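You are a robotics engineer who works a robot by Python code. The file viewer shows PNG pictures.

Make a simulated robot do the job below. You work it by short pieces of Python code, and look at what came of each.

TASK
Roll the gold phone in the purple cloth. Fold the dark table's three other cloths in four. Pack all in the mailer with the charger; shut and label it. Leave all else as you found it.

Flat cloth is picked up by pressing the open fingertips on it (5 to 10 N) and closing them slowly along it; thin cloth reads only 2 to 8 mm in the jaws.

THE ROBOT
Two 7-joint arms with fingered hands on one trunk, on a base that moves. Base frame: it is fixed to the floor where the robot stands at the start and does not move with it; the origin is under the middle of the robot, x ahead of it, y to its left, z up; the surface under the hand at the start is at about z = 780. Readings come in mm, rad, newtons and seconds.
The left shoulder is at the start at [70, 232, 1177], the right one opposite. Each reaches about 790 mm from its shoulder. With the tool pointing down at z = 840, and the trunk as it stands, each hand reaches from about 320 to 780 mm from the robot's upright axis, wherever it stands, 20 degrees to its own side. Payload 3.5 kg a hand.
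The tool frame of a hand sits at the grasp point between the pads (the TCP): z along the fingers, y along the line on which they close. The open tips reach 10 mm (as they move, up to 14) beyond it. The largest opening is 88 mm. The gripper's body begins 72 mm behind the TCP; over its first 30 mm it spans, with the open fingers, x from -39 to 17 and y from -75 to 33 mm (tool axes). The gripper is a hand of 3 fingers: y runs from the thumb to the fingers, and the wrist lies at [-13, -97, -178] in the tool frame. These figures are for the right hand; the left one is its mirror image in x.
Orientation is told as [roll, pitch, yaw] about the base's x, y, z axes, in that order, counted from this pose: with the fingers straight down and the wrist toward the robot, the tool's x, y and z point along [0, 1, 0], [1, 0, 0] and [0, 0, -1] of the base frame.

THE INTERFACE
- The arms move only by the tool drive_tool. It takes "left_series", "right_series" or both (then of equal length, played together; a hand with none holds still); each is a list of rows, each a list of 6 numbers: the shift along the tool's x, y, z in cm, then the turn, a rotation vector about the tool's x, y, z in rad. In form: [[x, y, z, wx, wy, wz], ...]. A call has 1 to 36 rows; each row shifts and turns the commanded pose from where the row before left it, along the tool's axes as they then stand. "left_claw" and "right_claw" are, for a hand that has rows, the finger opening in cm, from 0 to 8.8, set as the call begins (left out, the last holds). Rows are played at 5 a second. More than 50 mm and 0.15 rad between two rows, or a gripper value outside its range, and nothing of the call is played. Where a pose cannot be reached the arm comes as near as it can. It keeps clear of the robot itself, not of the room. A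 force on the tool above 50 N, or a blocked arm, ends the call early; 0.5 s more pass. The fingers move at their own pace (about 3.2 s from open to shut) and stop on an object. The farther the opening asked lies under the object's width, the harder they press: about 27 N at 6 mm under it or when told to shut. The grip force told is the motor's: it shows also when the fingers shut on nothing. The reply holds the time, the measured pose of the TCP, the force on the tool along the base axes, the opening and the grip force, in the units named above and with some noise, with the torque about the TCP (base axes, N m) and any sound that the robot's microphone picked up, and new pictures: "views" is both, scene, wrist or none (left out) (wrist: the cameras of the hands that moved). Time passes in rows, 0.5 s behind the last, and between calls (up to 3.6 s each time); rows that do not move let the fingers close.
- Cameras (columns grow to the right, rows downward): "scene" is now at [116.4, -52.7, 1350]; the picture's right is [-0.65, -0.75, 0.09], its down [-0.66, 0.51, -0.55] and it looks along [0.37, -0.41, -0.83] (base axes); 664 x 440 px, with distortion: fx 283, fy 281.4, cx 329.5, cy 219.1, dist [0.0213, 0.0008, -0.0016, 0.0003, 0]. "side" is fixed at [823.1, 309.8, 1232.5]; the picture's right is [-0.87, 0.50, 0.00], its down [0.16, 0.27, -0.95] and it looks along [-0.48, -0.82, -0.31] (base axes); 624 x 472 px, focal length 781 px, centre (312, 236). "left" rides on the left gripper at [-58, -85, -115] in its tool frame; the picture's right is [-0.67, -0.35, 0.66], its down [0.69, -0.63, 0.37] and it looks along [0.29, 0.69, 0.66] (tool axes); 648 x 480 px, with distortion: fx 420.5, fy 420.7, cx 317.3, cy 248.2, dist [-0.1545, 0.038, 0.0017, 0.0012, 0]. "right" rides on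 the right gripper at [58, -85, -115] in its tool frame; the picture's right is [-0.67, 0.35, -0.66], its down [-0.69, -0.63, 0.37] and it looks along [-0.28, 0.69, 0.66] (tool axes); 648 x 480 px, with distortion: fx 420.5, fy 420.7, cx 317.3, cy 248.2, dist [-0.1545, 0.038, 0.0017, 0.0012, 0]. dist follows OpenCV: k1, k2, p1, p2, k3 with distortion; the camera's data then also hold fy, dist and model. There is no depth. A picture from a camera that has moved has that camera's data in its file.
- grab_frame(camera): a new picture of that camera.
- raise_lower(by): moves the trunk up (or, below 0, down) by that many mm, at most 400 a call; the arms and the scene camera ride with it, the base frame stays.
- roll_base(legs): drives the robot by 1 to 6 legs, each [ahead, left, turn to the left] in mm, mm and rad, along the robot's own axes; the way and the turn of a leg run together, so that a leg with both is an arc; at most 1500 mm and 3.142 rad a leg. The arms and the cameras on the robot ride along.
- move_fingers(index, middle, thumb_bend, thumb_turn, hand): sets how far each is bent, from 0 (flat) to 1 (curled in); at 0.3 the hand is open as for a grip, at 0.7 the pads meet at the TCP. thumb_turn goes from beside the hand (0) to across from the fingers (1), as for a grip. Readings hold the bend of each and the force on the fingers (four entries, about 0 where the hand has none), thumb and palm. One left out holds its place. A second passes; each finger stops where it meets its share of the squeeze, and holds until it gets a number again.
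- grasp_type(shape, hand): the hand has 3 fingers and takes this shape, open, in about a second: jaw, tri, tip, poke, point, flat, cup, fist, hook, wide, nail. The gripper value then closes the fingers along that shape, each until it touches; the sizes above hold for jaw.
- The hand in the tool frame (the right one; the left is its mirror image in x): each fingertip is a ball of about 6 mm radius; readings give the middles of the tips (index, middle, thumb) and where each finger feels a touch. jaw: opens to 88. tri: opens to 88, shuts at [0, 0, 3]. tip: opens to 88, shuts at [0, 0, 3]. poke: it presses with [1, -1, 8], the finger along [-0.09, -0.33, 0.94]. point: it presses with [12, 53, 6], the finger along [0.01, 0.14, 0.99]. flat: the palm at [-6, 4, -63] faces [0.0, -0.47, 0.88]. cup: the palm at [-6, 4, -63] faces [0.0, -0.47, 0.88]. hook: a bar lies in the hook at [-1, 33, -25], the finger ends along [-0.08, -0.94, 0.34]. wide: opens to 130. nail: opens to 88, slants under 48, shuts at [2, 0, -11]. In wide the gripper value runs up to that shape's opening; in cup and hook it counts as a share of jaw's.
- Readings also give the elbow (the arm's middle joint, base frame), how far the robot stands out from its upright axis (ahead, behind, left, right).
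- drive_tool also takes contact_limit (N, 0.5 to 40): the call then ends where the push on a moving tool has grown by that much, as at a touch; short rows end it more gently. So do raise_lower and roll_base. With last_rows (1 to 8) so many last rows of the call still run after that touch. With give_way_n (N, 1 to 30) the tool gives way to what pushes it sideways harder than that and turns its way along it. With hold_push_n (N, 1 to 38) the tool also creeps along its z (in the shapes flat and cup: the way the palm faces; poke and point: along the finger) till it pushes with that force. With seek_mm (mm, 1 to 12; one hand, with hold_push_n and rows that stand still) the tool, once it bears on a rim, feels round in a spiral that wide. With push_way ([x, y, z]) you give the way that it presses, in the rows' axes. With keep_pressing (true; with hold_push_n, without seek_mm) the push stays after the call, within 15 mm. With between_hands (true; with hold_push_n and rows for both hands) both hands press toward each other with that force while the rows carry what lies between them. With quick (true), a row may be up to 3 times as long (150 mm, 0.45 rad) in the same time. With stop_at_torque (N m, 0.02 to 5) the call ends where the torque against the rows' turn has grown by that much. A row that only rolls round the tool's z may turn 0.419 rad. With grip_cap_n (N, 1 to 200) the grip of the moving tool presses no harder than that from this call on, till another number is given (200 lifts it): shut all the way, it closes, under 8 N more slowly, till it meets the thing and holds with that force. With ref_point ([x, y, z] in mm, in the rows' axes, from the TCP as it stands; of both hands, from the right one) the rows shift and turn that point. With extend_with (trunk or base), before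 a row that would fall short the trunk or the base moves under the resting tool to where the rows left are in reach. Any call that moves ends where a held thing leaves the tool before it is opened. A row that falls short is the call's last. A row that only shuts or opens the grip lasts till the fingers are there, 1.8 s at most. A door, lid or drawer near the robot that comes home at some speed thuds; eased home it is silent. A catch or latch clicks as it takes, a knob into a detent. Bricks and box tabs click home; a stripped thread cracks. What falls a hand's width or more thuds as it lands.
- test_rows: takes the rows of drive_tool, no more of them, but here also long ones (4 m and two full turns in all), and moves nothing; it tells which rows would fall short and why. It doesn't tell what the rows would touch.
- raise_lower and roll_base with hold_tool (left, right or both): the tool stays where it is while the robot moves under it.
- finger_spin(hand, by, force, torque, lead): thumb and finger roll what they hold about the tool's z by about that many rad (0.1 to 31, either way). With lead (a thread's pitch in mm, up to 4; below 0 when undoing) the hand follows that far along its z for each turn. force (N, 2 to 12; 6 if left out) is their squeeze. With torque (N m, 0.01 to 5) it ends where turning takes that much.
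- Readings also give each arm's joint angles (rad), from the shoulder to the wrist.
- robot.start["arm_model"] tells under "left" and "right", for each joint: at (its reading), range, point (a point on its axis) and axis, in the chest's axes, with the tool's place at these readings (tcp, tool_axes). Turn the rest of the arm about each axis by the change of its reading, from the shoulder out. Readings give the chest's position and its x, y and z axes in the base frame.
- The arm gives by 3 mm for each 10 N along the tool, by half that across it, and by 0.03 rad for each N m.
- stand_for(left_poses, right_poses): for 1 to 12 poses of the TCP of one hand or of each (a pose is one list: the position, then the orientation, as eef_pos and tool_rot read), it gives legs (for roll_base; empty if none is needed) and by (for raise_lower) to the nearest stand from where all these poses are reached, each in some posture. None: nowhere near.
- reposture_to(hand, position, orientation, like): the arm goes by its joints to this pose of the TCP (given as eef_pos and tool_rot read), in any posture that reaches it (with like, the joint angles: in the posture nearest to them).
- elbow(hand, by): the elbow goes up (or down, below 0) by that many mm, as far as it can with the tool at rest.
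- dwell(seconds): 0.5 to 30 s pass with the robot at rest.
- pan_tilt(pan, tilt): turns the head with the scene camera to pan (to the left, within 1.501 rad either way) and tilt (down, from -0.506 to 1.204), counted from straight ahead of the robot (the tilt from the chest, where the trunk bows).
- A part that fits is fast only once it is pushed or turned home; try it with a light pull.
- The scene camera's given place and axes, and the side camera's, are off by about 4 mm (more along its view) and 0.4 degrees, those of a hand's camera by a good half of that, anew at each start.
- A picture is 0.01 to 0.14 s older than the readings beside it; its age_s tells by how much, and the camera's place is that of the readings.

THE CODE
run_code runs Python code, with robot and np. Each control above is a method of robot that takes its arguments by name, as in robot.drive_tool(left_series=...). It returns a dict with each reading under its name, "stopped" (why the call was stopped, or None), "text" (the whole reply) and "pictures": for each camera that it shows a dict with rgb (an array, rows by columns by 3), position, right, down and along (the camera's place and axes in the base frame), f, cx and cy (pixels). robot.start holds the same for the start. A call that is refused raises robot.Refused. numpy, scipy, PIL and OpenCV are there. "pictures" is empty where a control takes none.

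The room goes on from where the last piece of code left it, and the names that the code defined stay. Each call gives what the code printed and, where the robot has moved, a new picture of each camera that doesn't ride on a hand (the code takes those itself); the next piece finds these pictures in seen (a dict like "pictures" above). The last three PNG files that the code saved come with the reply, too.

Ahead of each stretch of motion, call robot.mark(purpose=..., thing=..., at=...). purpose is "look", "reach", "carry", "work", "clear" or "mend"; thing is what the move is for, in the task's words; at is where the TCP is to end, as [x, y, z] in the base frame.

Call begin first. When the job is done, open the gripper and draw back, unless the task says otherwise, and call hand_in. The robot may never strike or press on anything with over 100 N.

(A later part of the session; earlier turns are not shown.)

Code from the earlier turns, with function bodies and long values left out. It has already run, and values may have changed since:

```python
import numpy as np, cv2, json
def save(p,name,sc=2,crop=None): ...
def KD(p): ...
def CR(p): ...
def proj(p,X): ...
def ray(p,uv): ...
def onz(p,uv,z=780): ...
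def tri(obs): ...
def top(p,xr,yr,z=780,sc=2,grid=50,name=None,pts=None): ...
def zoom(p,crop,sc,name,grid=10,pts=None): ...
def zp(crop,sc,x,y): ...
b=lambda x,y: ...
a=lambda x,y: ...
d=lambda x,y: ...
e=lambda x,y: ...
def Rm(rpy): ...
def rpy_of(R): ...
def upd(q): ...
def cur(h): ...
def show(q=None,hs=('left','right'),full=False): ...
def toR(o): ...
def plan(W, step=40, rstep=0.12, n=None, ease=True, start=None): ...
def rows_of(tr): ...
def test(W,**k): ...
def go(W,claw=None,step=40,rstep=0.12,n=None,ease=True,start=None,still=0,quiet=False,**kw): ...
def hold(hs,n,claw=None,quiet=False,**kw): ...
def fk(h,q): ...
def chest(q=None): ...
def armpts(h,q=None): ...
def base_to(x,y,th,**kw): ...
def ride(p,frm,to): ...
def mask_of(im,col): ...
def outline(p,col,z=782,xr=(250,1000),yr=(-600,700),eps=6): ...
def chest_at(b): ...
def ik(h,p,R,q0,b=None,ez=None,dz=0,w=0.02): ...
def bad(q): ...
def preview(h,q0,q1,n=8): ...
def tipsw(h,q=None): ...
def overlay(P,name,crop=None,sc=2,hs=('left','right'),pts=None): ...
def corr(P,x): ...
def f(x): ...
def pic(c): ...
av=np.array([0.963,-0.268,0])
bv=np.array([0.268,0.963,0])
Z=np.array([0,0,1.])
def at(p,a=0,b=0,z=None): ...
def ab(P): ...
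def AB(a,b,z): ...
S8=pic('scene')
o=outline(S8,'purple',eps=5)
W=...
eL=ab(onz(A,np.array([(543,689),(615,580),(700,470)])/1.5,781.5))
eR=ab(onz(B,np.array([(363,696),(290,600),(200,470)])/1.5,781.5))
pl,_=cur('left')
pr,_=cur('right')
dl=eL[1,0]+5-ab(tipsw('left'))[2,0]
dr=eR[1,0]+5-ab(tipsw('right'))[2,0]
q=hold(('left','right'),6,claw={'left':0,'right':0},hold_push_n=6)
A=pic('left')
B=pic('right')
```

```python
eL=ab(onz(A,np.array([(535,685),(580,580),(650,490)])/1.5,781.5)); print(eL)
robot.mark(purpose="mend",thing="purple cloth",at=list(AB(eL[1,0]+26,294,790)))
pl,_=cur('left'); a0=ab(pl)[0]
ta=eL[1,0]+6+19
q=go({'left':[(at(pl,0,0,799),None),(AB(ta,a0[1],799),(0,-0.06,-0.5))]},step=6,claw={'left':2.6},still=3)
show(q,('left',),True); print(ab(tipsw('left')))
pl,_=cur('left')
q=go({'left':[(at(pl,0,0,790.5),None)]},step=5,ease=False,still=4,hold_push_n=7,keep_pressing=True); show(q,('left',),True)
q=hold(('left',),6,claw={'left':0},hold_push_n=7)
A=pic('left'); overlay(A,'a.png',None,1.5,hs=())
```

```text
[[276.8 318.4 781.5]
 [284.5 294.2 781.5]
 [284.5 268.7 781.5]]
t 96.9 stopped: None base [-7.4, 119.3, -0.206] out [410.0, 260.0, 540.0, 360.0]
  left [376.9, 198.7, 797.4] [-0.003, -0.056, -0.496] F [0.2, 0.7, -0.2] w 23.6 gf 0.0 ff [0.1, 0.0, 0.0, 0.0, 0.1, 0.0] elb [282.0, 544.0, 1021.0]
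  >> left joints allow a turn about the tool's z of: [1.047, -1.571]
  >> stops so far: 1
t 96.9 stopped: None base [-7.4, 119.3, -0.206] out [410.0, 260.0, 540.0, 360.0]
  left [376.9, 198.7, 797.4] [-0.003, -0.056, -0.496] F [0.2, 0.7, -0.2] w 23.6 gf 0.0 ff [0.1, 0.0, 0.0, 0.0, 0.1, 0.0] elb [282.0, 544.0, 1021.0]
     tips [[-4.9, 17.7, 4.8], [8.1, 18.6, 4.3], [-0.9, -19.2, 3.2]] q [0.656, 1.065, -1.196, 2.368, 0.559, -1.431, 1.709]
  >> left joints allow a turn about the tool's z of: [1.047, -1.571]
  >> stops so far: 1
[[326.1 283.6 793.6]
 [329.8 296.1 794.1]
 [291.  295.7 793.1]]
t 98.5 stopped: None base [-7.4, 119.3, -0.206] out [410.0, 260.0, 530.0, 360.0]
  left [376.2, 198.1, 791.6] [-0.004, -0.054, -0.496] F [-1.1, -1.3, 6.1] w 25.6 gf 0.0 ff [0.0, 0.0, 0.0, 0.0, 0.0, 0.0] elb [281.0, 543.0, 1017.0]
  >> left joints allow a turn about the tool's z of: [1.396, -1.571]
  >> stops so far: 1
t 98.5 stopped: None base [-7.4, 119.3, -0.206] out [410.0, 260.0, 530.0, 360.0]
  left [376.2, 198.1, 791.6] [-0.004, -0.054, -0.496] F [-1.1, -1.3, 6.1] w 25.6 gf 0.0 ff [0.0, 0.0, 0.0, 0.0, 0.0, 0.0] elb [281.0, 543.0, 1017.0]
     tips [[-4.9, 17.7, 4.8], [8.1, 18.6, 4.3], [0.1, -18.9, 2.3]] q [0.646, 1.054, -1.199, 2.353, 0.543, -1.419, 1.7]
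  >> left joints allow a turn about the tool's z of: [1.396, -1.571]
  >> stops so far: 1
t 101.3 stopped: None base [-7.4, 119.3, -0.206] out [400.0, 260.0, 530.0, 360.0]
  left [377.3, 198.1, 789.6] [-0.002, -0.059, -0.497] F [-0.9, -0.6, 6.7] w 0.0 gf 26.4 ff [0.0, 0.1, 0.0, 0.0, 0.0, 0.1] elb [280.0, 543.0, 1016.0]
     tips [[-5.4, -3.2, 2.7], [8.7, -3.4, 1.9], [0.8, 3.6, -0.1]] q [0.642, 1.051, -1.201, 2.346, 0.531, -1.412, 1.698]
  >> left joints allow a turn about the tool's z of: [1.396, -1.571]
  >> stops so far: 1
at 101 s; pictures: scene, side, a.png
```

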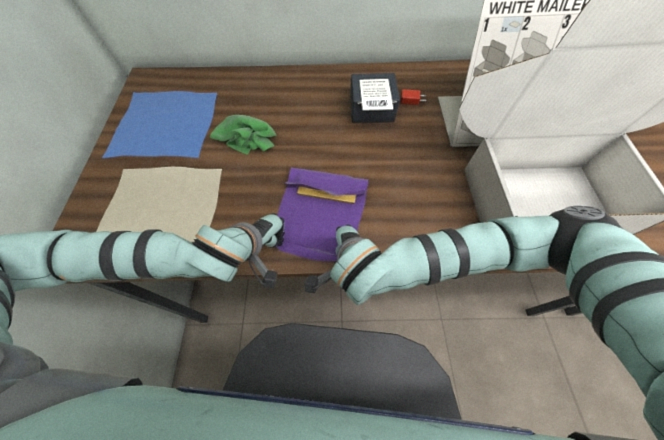

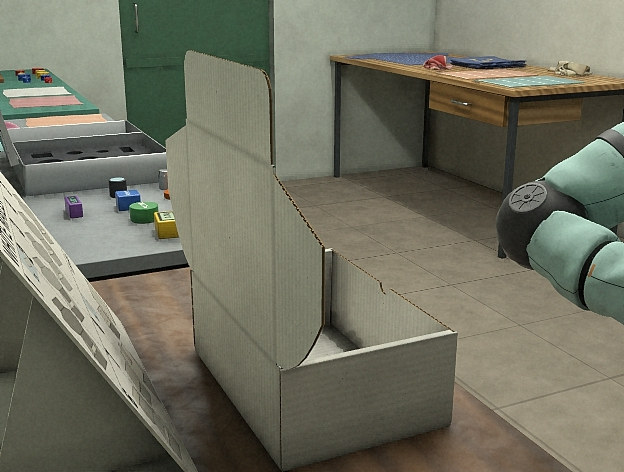

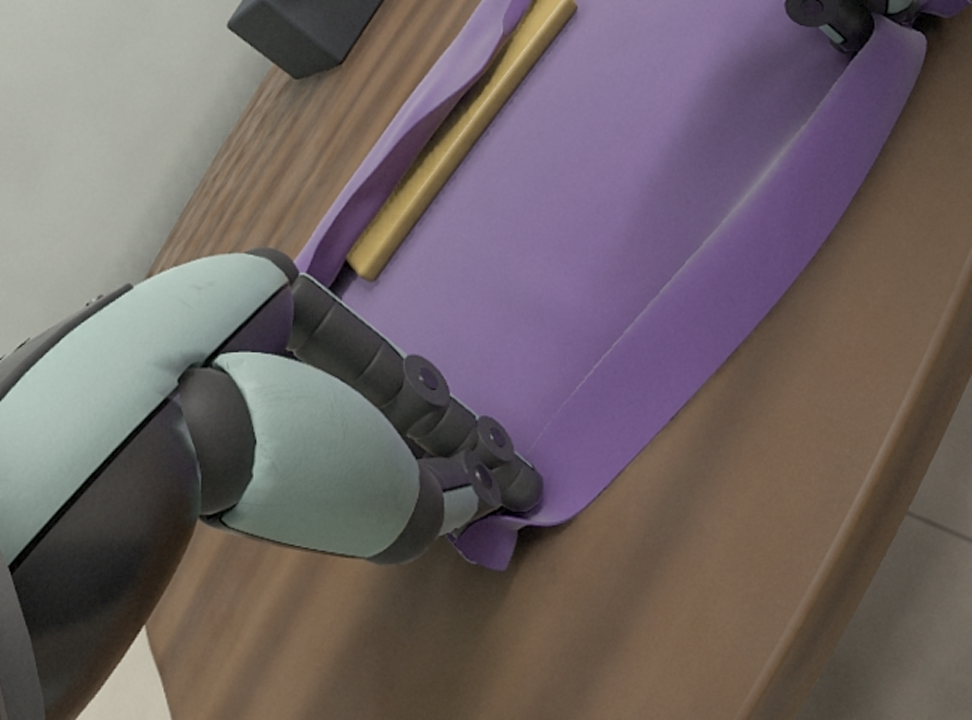

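```python
robot.mark(purpose="work",thing="purple cloth over the gold phone",at=list(AB(320,219,815)))
pl,_=cur('left'); pr,_=cur('right')
q=go({'left':[(at(pl,6,0,815),None)],'right':[(at(pr,6,0,815),None)]},step=8); show(q,full=True)
A=pic('left');B=pic('right'); overlay(A,'a.png',None,1.5,hs=()); overlay(B,'b.png',None,1.5,hs=())
```

```text
t 102.6 stopped: None base [-7.4, 119.3, -0.206] out [400.0, 260.0, 540.0, 360.0]
  left [383.0, 196.8, 812.6] [-0.003, -0.056, -0.496] F [-0.1, 1.2, 0.4] w 0.0 gf 15.8 ff [0.0, 0.0, 0.1, 0.0, 0.0, 0.0] elb [287.0, 543.0, 1027.0]
  right [337.5, 57.5, 813.4] [0.002, 0.002, -0.049] F [-0.2, 0.1, -1.6] w 0.0 gf 26.9 ff [0.1, 0.0, 0.0, 0.0, 0.1, 0.0] elb [240.0, -238.0, 1004.0]
  >> left joints allow a turn about the tool's z of: [1.047, -1.396]
  >> right joints allow a turn about the tool's z of: [0.349, -1.396]
  >> stops so far: 1
t 102.6 stopped: None base [-7.4, 119.3, -0.206] out [400.0, 260.0, 540.0, 360.0]
  left [383.0, 196.8, 812.6] [-0.003, -0.056, -0.496] F [-0.1, 1.2, 0.4] w 0.0 gf 15.8 ff [0.0, 0.0, 0.1, 0.0, 0.0, 0.0] elb [287.0, 543.0, 1027.0]
     tips [[-5.9, 2.6, 4.0], [9.3, -0.7, 1.9], [0.6, 1.0, 0.5]] q [0.681, 1.075, -1.161, 2.391, 0.627, -1.459, 1.7]
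  right [337.5, 57.5, 813.4] [0.002, 0.002, -0.049] F [-0.2, 0.1, -1.6] w 0.0 gf 26.9 ff [0.1, 0.0, 0.0, 0.0, 0.1, 0.0] elb [240.0, -238.0, 1004.0]
     tips [[5.8, 2.5, 3.6], [-10.3, 0.1, 3.9], [0.4, -1.5, 2.3]] q [1.087, 0.475, -1.454, 2.138, 1.005, -2.054, 2.361]
  >> left joints allow a turn about the tool's z of: [1.047, -1.396]
  >> right joints allow a turn about the tool's z of: [0.349, -1.396]
  >> stops so far: 1
at 103 s; pictures: scene, side, a.png, b.png
```

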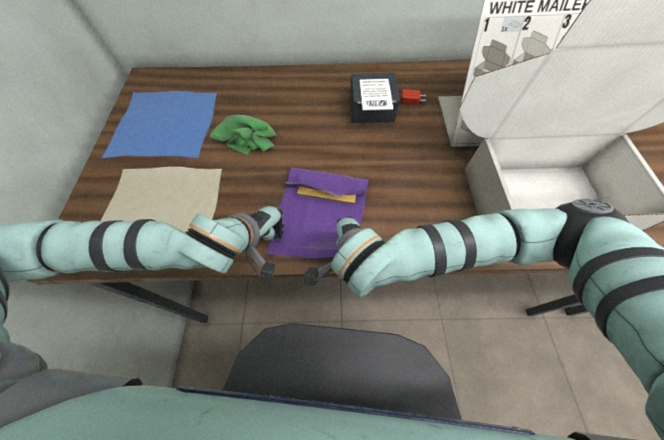

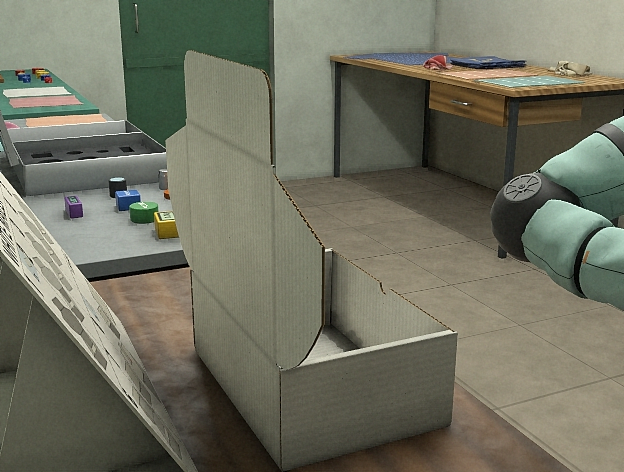

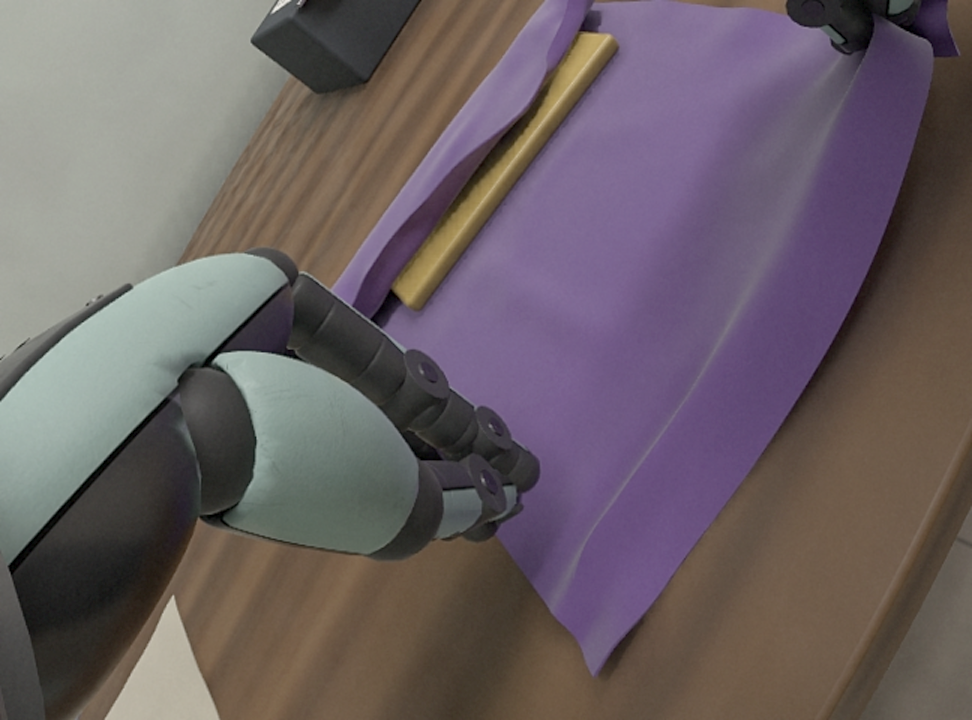

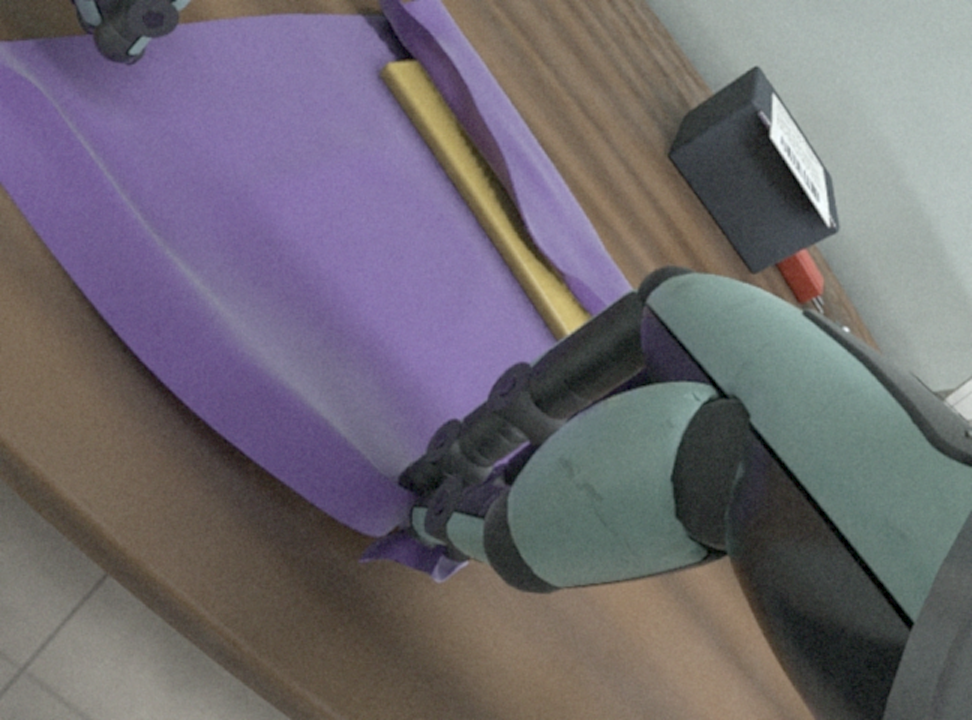

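```python
eL=ab(onz(A,np.array([(597,675),(650,610),(710,530),(555,610)])/1.5,782)); print(eL)
robot.mark(purpose="mend",thing="purple cloth",at=list(AB(eL[1,0]+32,288,790)))
ta=eL[1,0]+6+25
q=go({'left':[(AB(ta,287,806),(0,-0.015,-0.5))]},n=6,claw={'left':4.0},still=3); show(q,('left',),True)
pl,_=cur('left')
q=go({'left':[(at(pl,0,0,791),None)]},step=6,ease=False,still=5,hold_push_n=9,keep_pressing=True); show(q,('left',),True); print(ab(tipsw('left')))
A0=pic('left'); overlay(A0,'b.png',None,1.5,hs=())
q=hold(('left',),8,claw={'left':0},hold_push_n=9)
A=pic('left'); overlay(A,'a.png',None,1.5,hs=())
```

```text
[[281.6 313.1 782. ]
 [282.1 292.3 782. ]
 [283.3 268.5 782. ]
 [302.5 311.4 782. ]]
t 105.1 stopped: None base [-7.4, 119.3, -0.206] out [420.0, 260.0, 530.0, 360.0]
  left [378.3, 192.9, 805.9] [0.004, -0.019, -0.503] F [-0.1, 0.9, 1.2] w 40.4 gf 0.0 ff [0.2, 0.2, 0.1, 0.0, 0.0, 0.0] elb [291.0, 536.0, 1022.0]
  >> left joints allow a turn about the tool's z of: [1.047, -1.222]
  >> stops so far: 1
t 105.1 stopped: None base [-7.4, 119.3, -0.206] out [420.0, 260.0, 530.0, 360.0]
  left [378.3, 192.9, 805.9] [0.004, -0.019, -0.503] F [-0.1, 0.9, 1.2] w 40.4 gf 0.0 ff [0.2, 0.2, 0.1, 0.0, 0.0, 0.0] elb [291.0, 536.0, 1022.0]
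     tips [[-4.7, 25.3, 3.8], [8.6, 25.4, 2.9], [-0.3, -27.7, 3.0]] q [0.693, 1.045, -1.171, 2.374, 0.67, -1.491, 1.693]
  >> left joints allow a turn about the tool's z of: [1.047, -1.222]
  >> stops so far: 1
t 106.9 stopped: None base [-7.4, 119.3, -0.206] out [420.0, 260.0, 530.0, 360.0]
  left [377.9, 192.4, 790.5] [0.003, -0.016, -0.503] F [-0.6, 0.8, 9.0] w 40.4 gf 0.1 ff [0.0, 0.0, 0.0, 0.1, 0.7, 0.0] elb [287.0, 534.0, 1014.0]
  >> left joints allow a turn about the tool's z of: [1.047, -0.873]
  >> stops so far: 1
t 106.9 stopped: None base [-7.4, 119.3, -0.206] out [420.0, 260.0, 530.0, 360.0]
  left [377.9, 192.4, 790.5] [0.003, -0.016, -0.503] F [-0.6, 0.8, 9.0] w 40.4 gf 0.1 ff [0.0, 0.0, 0.0, 0.1, 0.7, 0.0] elb [287.0, 534.0, 1014.0]
     tips [[-4.7, 25.3, 3.8], [8.6, 25.4, 2.9], [1.1, -27.0, 2.3]] q [0.67, 1.025, -1.187, 2.332, 0.623, -1.456, 1.676]
  >> left joints allow a turn about the tool's z of: [1.047, -0.873]
  >> stops so far: 1
[[335.9 276.2 787.1]
 [339.1 289.1 788. ]
 [286.4 293.8 787.8]]
t 110.9 stopped: None base [-7.4, 119.3, -0.206] out [400.0, 260.0, 530.0, 360.0]
  left [378.1, 192.3, 790.6] [0.003, -0.019, -0.503] F [-0.8, -0.5, 8.3] w 0.0 gf 26.5 ff [0.0, 0.0, 0.0, 0.1, 0.0, 0.0] elb [286.0, 535.0, 1013.0]
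     tips [[-4.6, -0.7, 3.5], [10.2, -2.0, 3.5], [0.7, -8.0, 3.0]] q [0.667, 1.025, -1.185, 2.332, 0.616, -1.454, 1.676]
  >> left joints allow a turn about the tool's z of: [1.047, -0.873]
  >> stops so far: 1
at 111 s; pictures: scene, side, b.png, a.png
```

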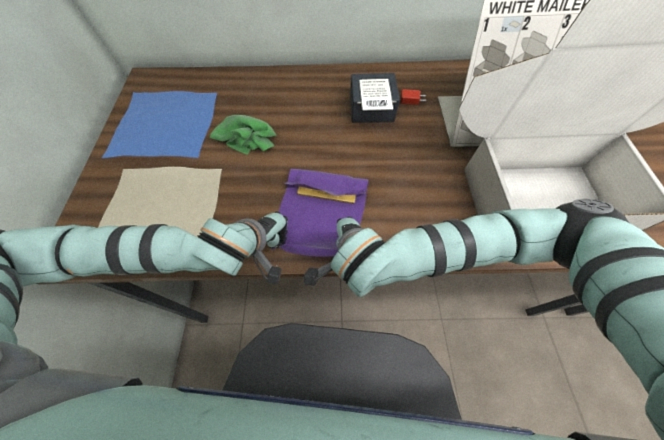

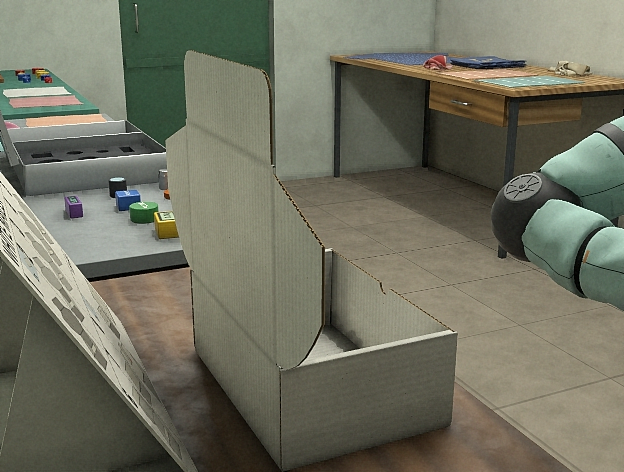

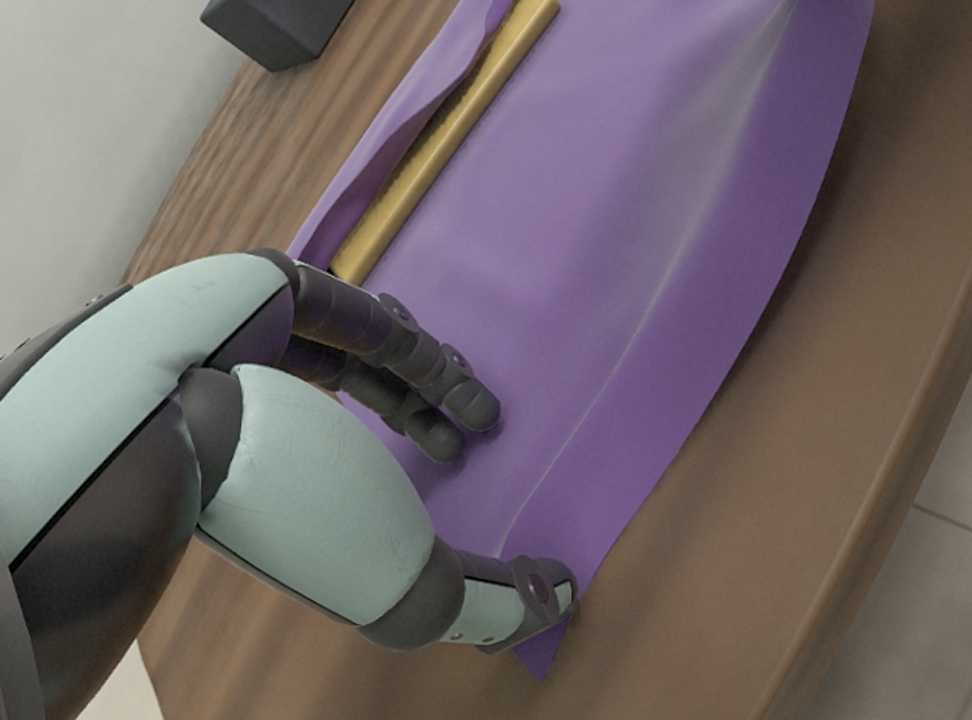

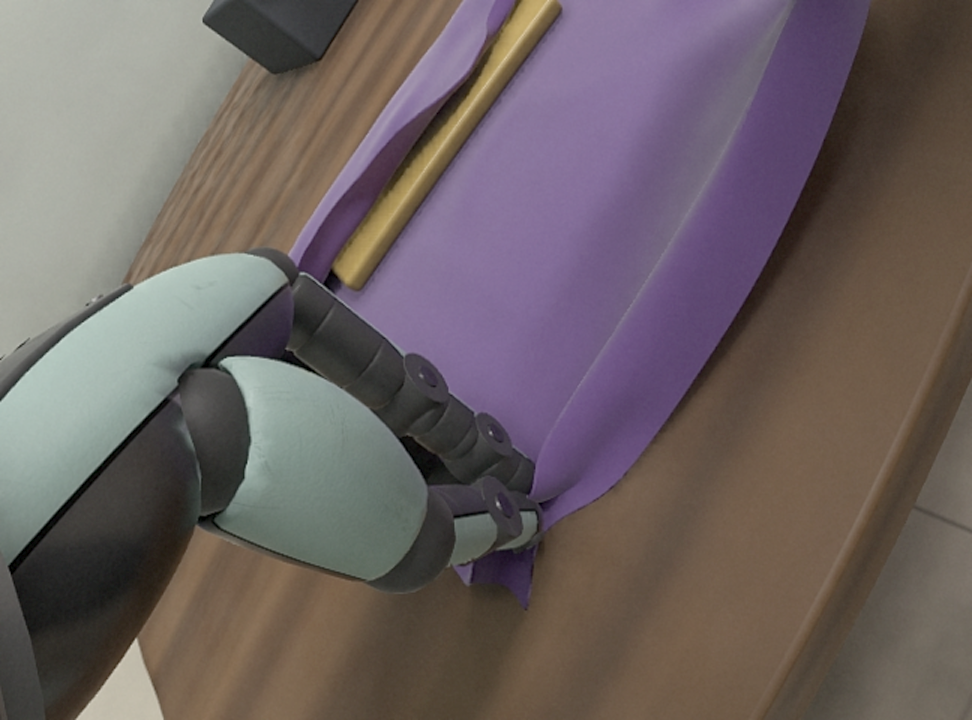

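```python
pn=ab(onz(A,np.array([(358,288),(560,8)])/1.5,785)); print(pn)
robot.mark(purpose="work",thing="purple cloth over the gold phone",at=list(AB(560,210,796)))
pl,_=cur('left'); pr,_=cur('right'); al,bl,_=ab(pl)[0]; ar,br,_=ab(pr)[0]
eL,eR=pn[0,0],pn[1,0]; LL=eL-al+3; LR=eR-(ar-6); print(LL,LR)
def arcw(e,Ln,b0,b1,yaw):
    return [(AB(e-0.85*Ln,b0,790+0.36*Ln),(0,0,yaw)),(AB(e-0.4*Ln,b0,790+0.72*Ln),None),(AB(e+0.2*Ln,(b0+b1)/2,790+0.78*Ln),None),(AB(e+0.66*Ln,b1,790+0.42*Ln),None),(AB(e+Ln-24,b1,799),None)]
W={'left':arcw(eL,LL,bl,bl-6,-0.5),'right':arcw(eR,LR,br,br-6,-0.05)}
q=test(W,step=20)
if 'every row' in q['text']:
    q=go(W,step=20); show(q,full=True)
    A=pic('left');B=pic('right'); overlay(A,'a.png',None,1.5,hs=()); overlay(B,'b.png',None,1.5,hs=())
```

```text
[[442.4 277.5 785. ]
 [437.8 140.7 785. ]]
132.79999999999995 134.2
21 rows: every row is in reach
left fingertips at the last pose, as now bent (base frame): [[603.0, 119.0, 793.0], [609.0, 133.0, 793.0], [599.0, 128.0, 793.0]]
right fingertips at the last pose, as now bent (base frame): [[569.0, -8.0, 795.0], [564.0, -24.0, 795.0], [563.0, -13.0, 797.0]]
t 116.0 stopped: None base [-7.4, 119.3, -0.206] out [640.0, 260.0, 440.0, 340.0]
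  left [606.1, 123.5, 795.7] [-0.005, -0.002, -0.501] F [0.9, 0.0, 1.2] w 0.0 gf 27.0 ff [0.1, 0.0, 0.0, 0.0, 0.0, 0.0] elb [367.0, 418.0, 1029.0]
  right [565.0, -13.1, 799.2] [0.0, -0.004, -0.047] F [-1.0, 0.3, 0.5] w 0.0 gf 26.7 ff [0.0, 0.0, 0.1, 0.0, 0.1, 0.0] elb [267.0, -222.0, 1038.0]
  >> left joints allow a turn about the tool's z of: [1.396, -1.745]
  >> right joints allow a turn about the tool's z of: [1.222, -1.396]
  >> stops so far: 1
t 116.0 stopped: None base [-7.4, 119.3, -0.206] out [640.0, 260.0, 440.0, 340.0]
  left [606.1, 123.5, 795.7] [-0.005, -0.002, -0.501] F [0.9, 0.0, 1.2] w 0.0 gf 27.0 ff [0.1, 0.0, 0.0, 0.0, 0.0, 0.0] elb [367.0, 418.0, 1029.0]
     tips [[-4.6, -0.7, 3.5], [10.2, -2.0, 3.5], [-0.3, -7.5, 1.4]] q [1.04, 0.702, -1.072, 1.419, 0.997, -1.056, 1.038]
  right [565.0, -13.1, 799.2] [0.0, -0.004, -0.047] F [-1.0, 0.3, 0.5] w 0.0 gf 26.7 ff [0.0, 0.0, 0.1, 0.0, 0.1, 0.0] elb [267.0, -222.0, 1038.0]
     tips [[5.8, 2.5, 3.6], [-10.3, 0.1, 3.9], [0.4, -1.5, 2.3]] q [1.208, 0.438, -1.239, 1.312, 0.925, -1.253, 1.491]
  >> left joints allow a turn about the tool's z of: [1.396, -1.745]
  >> right joints allow a turn about the tool's z of: [1.222, -1.396]
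  >> stops so far: 1
at 116 s; pictures: scene, side, a.png, b.png
```

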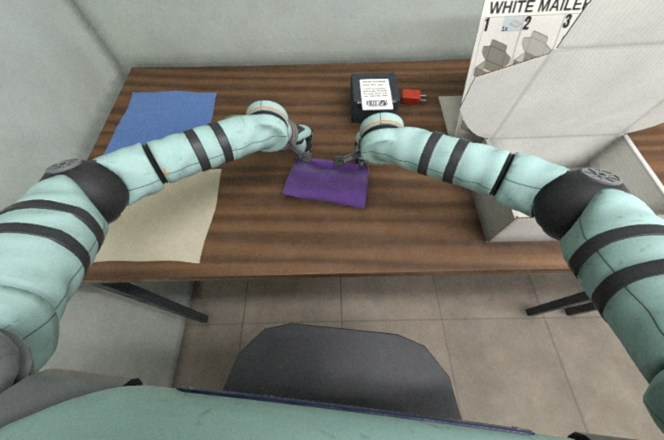

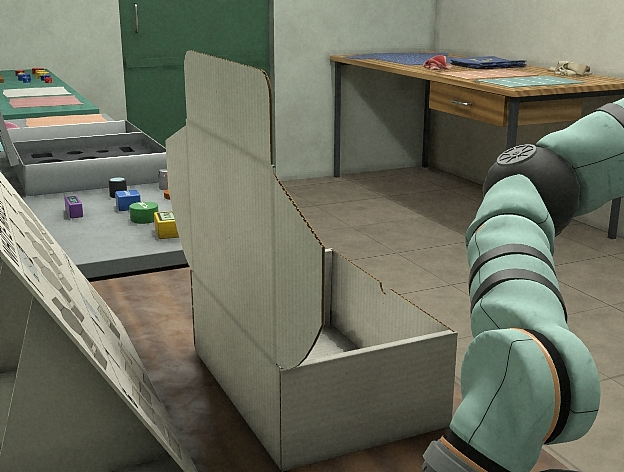

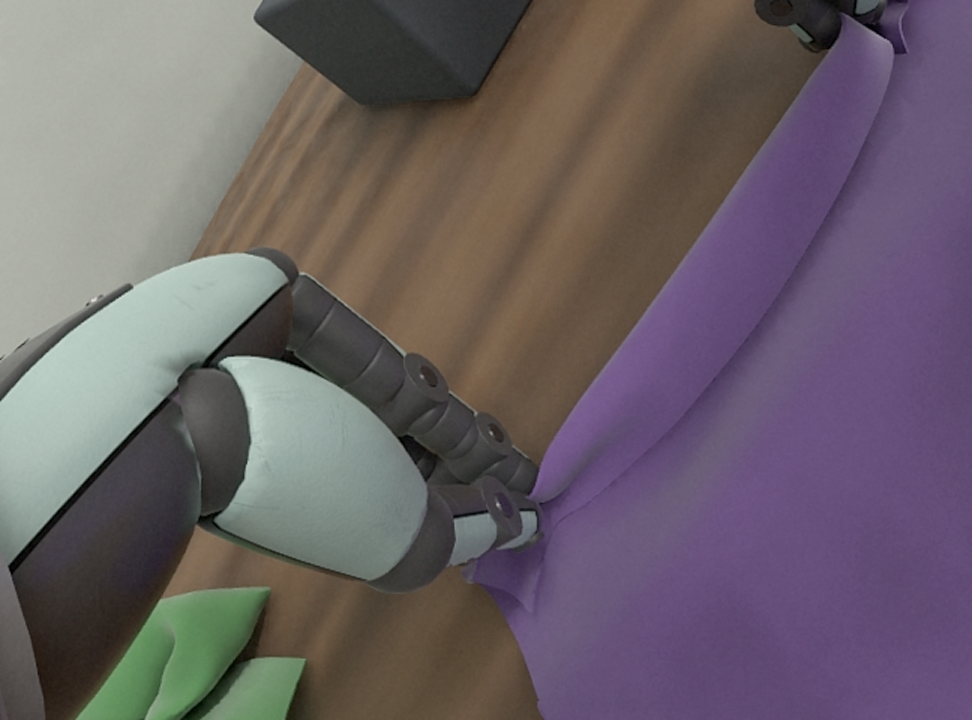

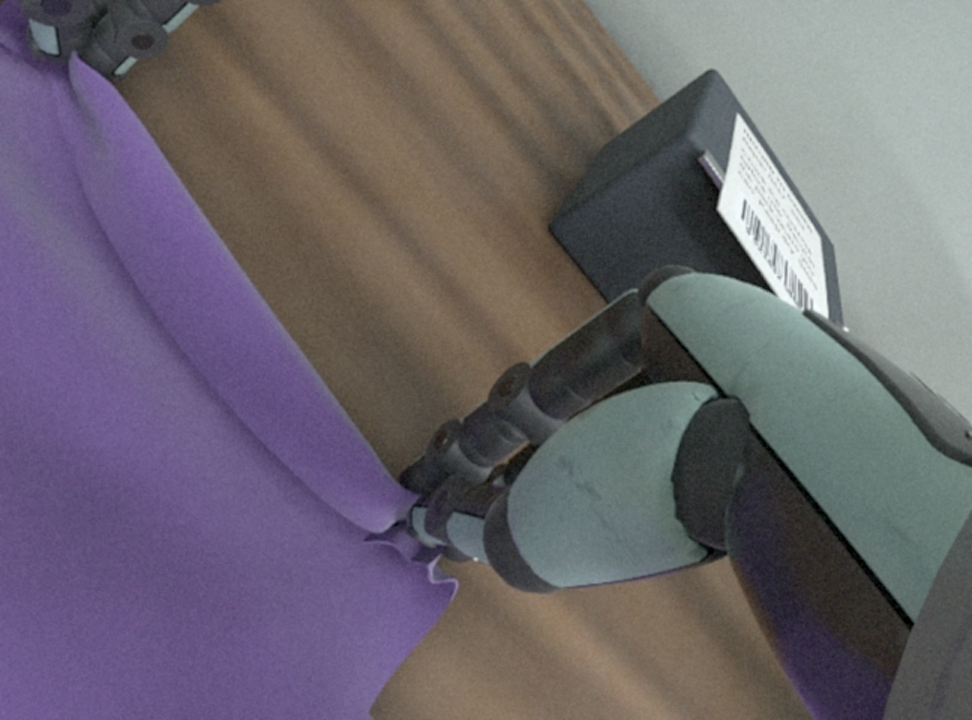

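```python
S9=seen['scene']; o=outline(S9,'purple',z=786,eps=3); print(ab(np.c_[o,o[:,0]*0])[:,:2].tolist())
top(S9,(400,700),(-100,250),z=786,sc=3,name='a.png',pts=[AB(442,277,0),AB(438,140,0),AB(511,275,0),AB(507,138,0)])
```

```text
purple area 22152.0 rect centre (529, 69) size [198. 130.] ang 17.8
[[540.0, 296.6], [470.3, 308.3], [432.1, 303.9], [423.6, 114.8], [499.3, 110.9], [542.8, 118.9], [541.6, 134.1], [552.8, 142.4], [548.2, 170.2], [533.6, 189.0], [535.1, 198.7], [546.1, 203.9], [549.1, 256.6], [536.3, 261.3], [534.0, 277.3], [544.8, 290.6]]
at 116 s; pictures: a.png
```

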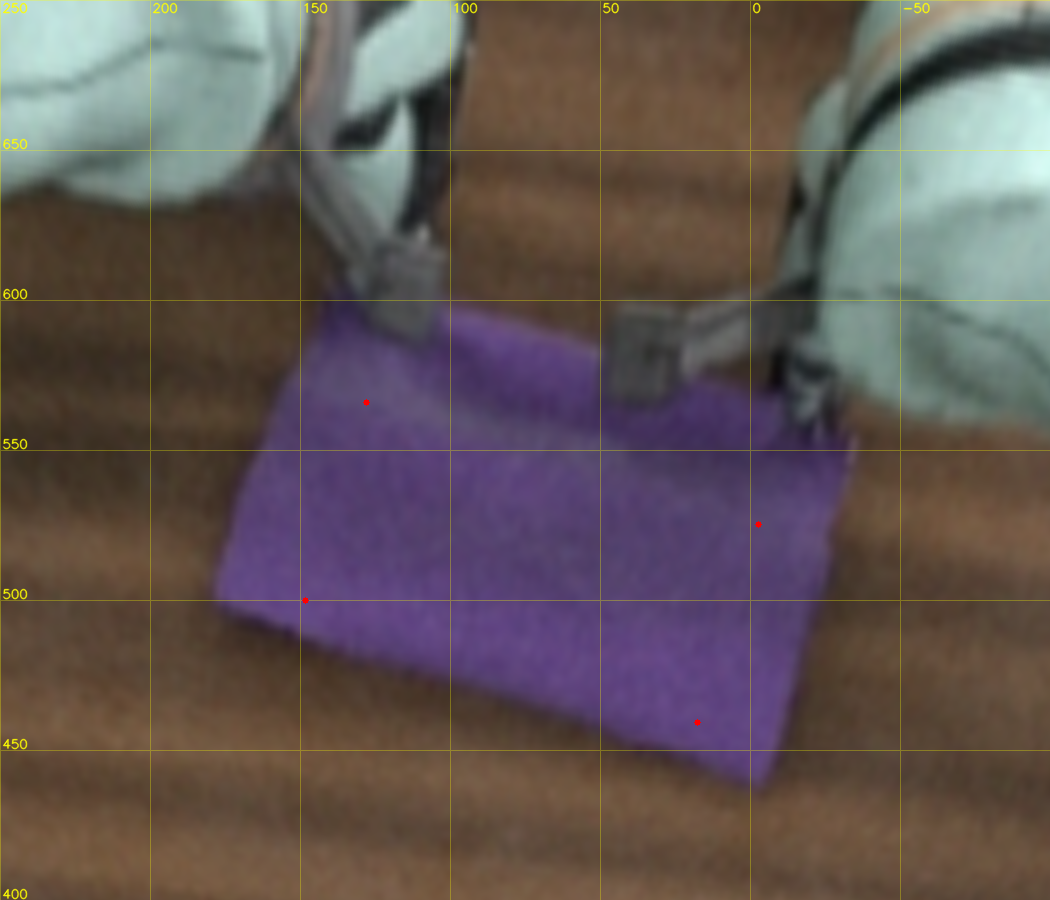

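```python
pl,_=cur('left'); pr,_=cur('right')
q=go({'left':[(at(pl,8,0,797),None)],'right':[(at(pr,16,0,797),None)]},step=8)
robot.mark(purpose="clear",thing="purple cloth",at=list(AB(560,210,850)))
pl,_=cur('left'); pr,_=cur('right')
q=go({'left':[(at(pl,12,0,800),None)],'right':[(at(pr,12,0,800),None)]},n=4,ease=False,claw={'left':2.2,'right':2.2})
q=go({'left':[(at(pl,16,0,825),None),(AB(490,215,865),(0,0,-0.28))],'right':[(at(pr,16,0,825),None),((430,-110,950),(0,0,0))]},step=30,claw={'left':8.6})
S10=pic('scene'); A=pic('left'); overlay(A,'b.png',None,1.5,hs=())
top(S10,(400,700),(-100,250),z=786,sc=3,name='a.png',pts=[AB(442,277,0),AB(438,140,0),AB(511,275,0),AB(507,138,0)])
```

```text
t 117.0 stopped: None base [-7.4, 119.3, -0.206] out [650.0, 260.0, 430.0, 340.0]
  left [613.5, 121.3, 797.1] [-0.005, -0.002, -0.501] F [-1.0, 0.4, 1.4] w 0.0 gf 26.8 ff [0.0, 0.1, 0.0, 0.0, 0.0, 0.0] elb [370.0, 412.0, 1031.0]
  right [580.9, -17.2, 797.1] [0.0, -0.004, -0.047] F [-1.0, 1.1, -0.2] w 0.0 gf 26.7 ff [0.0, 0.1, 0.0, 0.1, 0.0, 0.0] elb [271.0, -213.0, 1040.0]
  >> left joints allow a turn about the tool's z of: [1.222, -1.745]
  >> right joints allow a turn about the tool's z of: [1.047, -1.222]
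  >> stops so far: 1
t 118.3 stopped: None base [-7.4, 119.3, -0.206] out [670.0, 260.0, 430.0, 330.0]
  left [625.4, 118.9, 800.1] [-0.005, -0.002, -0.501] F [-1.2, -0.3, -0.3] w 22.6 gf 0.1 ff [0.0, 0.1, 0.0, 0.0, 0.0, 0.0] elb [373.0, 404.0, 1034.0]
  right [592.2, -20.7, 799.8] [0.0, -0.004, -0.047] F [-1.4, 1.5, -0.3] w 23.0 gf 0.0 ff [0.0, 0.0, 0.0, 0.0, 0.0, 0.0] elb [274.0, -207.0, 1043.0]
  >> left joints allow a turn about the tool's z of: [1.222, -1.571]
  >> right joints allow a turn about the tool's z of: [1.047, -1.222]
  >> stops so far: 1
t 121.0 stopped: None base [-7.4, 119.3, -0.206] out [600.0, 260.0, 410.0, 500.0]
  left [528.8, 74.3, 864.4] [0.003, 0.004, -0.274] F [0.5, 1.4, 2.2] w 81.6 gf 0.1 ff [0.0, 0.0, 0.0, 0.0, 0.0, 0.0] elb [379.0, 395.0, 1043.0]
  right [429.9, -110.1, 950.7] [0.005, 0.003, -0.004] F [-0.5, -1.4, 0.0] w 23.0 gf 0.1 ff [0.0, 0.0, 0.0, 0.0, 0.0, 0.1] elb [183.0, -369.0, 1129.0]
  >> left joints allow a turn about the tool's z of: [2.618, -0.873]
  >> right joints allow a turn about the tool's z of: [0.873, -2.443]
  >> stops so far: 1
at 121 s; pictures: scene, side, b.png, a.png
```

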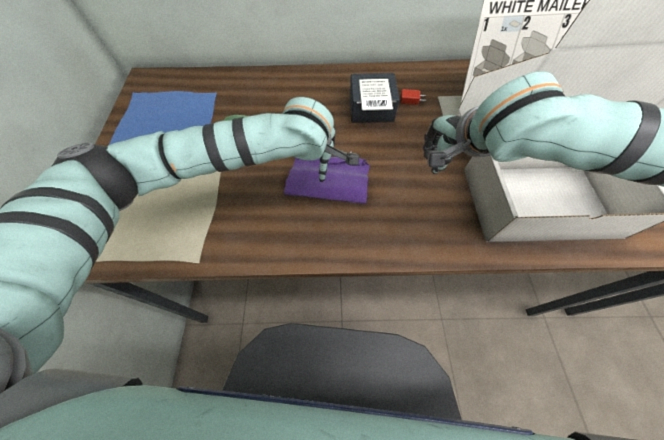

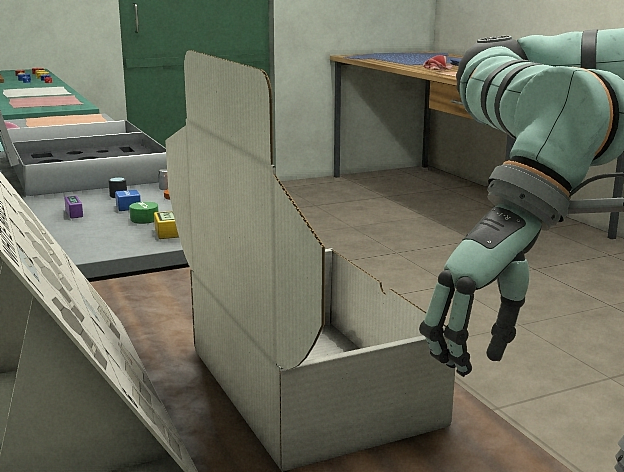

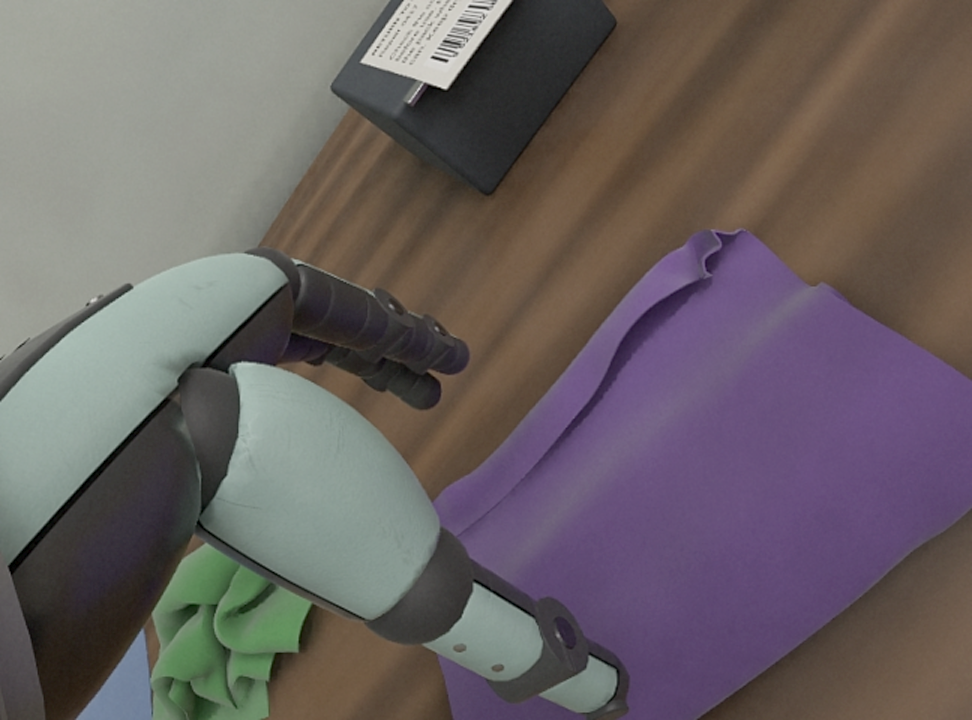

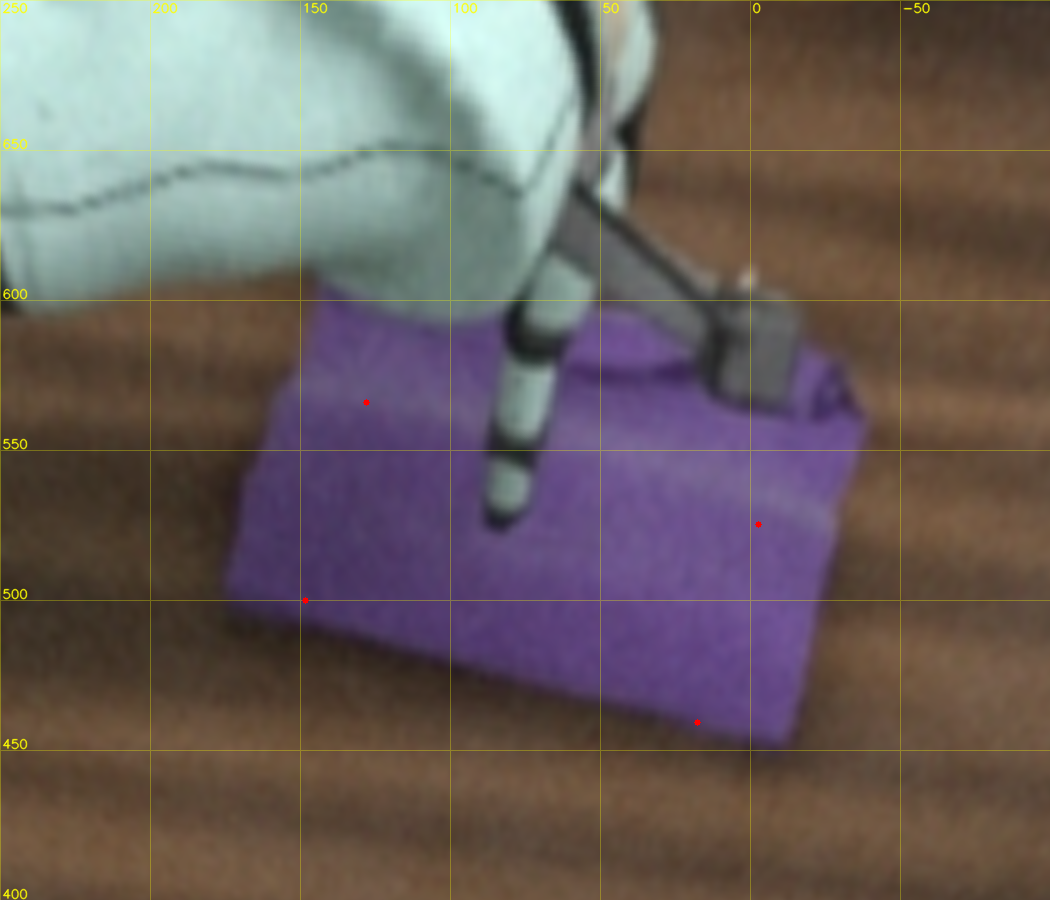

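```python
def topab(P,ar,br,z,sc=4,grid=20,name=None,gain=0.7,pts=None,frame=None):
    a_,b_=frame or (av,bv)
    Q=dict(P); M=np.array([a_,b_,Z]); Q['position']=M@P['position']
    for k in('right','down','along'): Q[k]=M@P[k]
    Q['rgb']=np.clip(255*(P['rgb']/255.)**gain,0,255).astype(np.uint8)
    return top(Q,ar,br,z=z,sc=sc,grid=grid,name=name,pts=pts)
topab(A,(410,590),(90,330),790,name='a.png')
print(ab(onz(A,np.array([(700,718),(800,636),(912,549),(970,510)])/1.5,787)))
print(ab(onz(A,np.array([(820,286),(720,365),(620,455),(540,535)])/1.5,793)))
```

```text
[[436.7 228.2 787. ]
 [439.3 190.5 787. ]
 [439.6 152.6 787. ]
 [438.1 135.2 787. ]]
[[513.5 116.6 793. ]
 [517.6 156.3 793. ]
 [518.  201.8 793. ]
 [515.2 243.3 793. ]]
at 121 s; pictures: a.png
```

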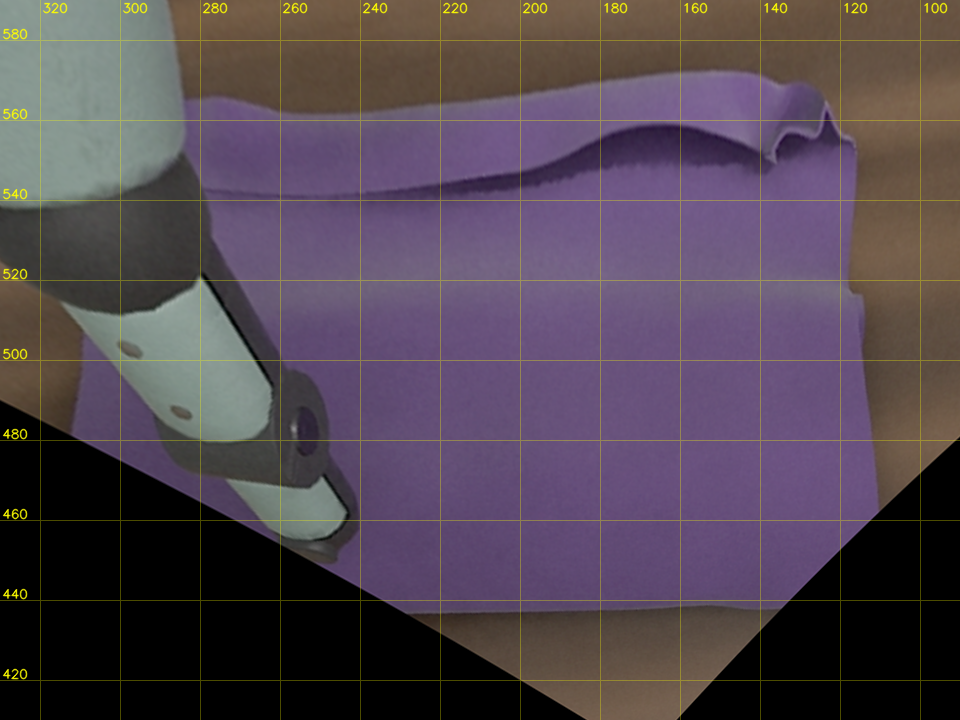

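```python
robot.mark(purpose="reach",thing="gold phone in the purple cloth",at=list(AB(476,209,790)))
q=upd(robot.grasp_type(shape='nail',hand='left'))
q=go({'left':[(AB(476.5,209,820),(0,-0.015,-0.28)),(AB(476.5,209,794),None)]},step=20,claw={'left':8.7})
pl,_=cur('left')
q=go({'left':[(at(pl,0,0,789),None)]},step=5,ease=False,still=4,hold_push_n=6,keep_pressing=True); show(q,('left',),True)
A0=pic('left'); overlay(A0,'b.png',None,1.5,hs=())
robot.mark(purpose="work",thing="gold phone in the purple cloth",at=list(AB(476,209,805)))
q=hold(('left',),8,claw={'left':5.5},hold_push_n=6,grip_cap_n=8)
A1=pic('left'); overlay(A1,'c.png',None,1.5,hs=())
pl,_=cur('left')
q=go({'left':[(pl+[0,0,17],None)]},step=6,ease=False); show(q,('left',),True)
A=pic('left'); overlay(A,'a.png',None,1.5,hs=())
```

```text
t 123.3 stopped: None base [-7.4, 119.3, -0.206] out [580.0, 260.0, 400.0, 500.0]
  left [515.0, 73.5, 794.0] [0.003, -0.014, -0.281] F [0.5, 1.4, 0.4] w 82.0 gf 0.2 ff [0.0, 0.0, 0.0, 0.1, 0.0, 0.0] elb [362.0, 393.0, 1008.0]
  >> left joints allow a turn about the tool's z of: [0.873, -1.571]
  >> stops so far: 1
t 124.9 stopped: None base [-7.4, 119.3, -0.206] out [580.0, 260.0, 400.0, 500.0]
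  left [514.6, 73.4, 786.8] [0.002, -0.016, -0.283] F [0.7, 1.1, 7.2] w 82.0 gf 0.1 ff [0.3, 0.1, 0.1, 0.0, 4.0, 0.0] elb [360.0, 392.0, 1005.0]
  >> left joints allow a turn about the tool's z of: [0.873, -1.571]
  >> stops so far: 1
t 124.9 stopped: None base [-7.4, 119.3, -0.206] out [580.0, 260.0, 400.0, 500.0]
  left [514.6, 73.4, 786.8] [0.002, -0.016, -0.283] F [0.7, 1.1, 7.2] w 82.0 gf 0.1 ff [0.3, 0.1, 0.1, 0.0, 4.0, 0.0] elb [360.0, 392.0, 1005.0]
     tips [[0.0, 49.1, 2.6], [8.7, -3.5, -39.8], [0.6, -50.1, 1.6]] q [1.009, 0.595, -1.178, 1.684, 0.822, -1.489, 1.726]
  >> left joints allow a turn about the tool's z of: [0.873, -1.571]
  >> stops so far: 1
t 128.6 stopped: None base [-7.4, 119.3, -0.206] out [580.0, 260.0, 400.0, 500.0]
  left [514.5, 73.2, 782.5] [0.003, -0.012, -0.281] F [-0.7, 0.2, 6.7] w 60.0 gf 8.0 ff [0.5, 0.0, 0.0, 0.0, 7.2, 0.1] elb [359.0, 391.0, 1003.0]
     tips [[0.6, 45.2, -3.8], [7.7, -1.8, -49.0], [-1.5, -34.7, -6.1]] q [1.004, 0.588, -1.18, 1.672, 0.815, -1.484, 1.723]
  >> left joints allow a turn about the tool's z of: [0.873, -1.571]
  >> stops so far: 1
t 129.5 stopped: None base [-7.4, 119.3, -0.206] out [580.0, 260.0, 400.0, 500.0]
  left [515.6, 73.4, 797.5] [0.002, -0.014, -0.281] F [-0.9, -0.5, -1.5] w 60.0 gf 7.7 ff [0.4, 0.1, 0.1, 0.0, 0.8, 0.0] elb [362.0, 393.0, 1008.0]
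  >> left joints allow a turn about the tool's z of: [2.618, -1.571]
  >> stops so far: 1
t 129.5 stopped: None base [-7.4, 119.3, -0.206] out [580.0, 260.0, 400.0, 500.0]
  left [515.6, 73.4, 797.5] [0.002, -0.014, -0.281] F [-0.9, -0.5, -1.5] w 60.0 gf 7.7 ff [0.4, 0.1, 0.1, 0.0, 0.8, 0.0] elb [362.0, 393.0, 1008.0]
     tips [[1.1, 44.1, -4.2], [7.7, -1.8, -49.0], [-0.5, -34.9, -5.9]] q [1.016, 0.604, -1.161, 1.71, 0.85, -1.525, 1.73]
  >> left joints allow a turn about the tool's z of: [2.618, -1.571]
  >> stops so far: 1
at 130 s; pictures: scene, side, b.png, c.png, a.png
```

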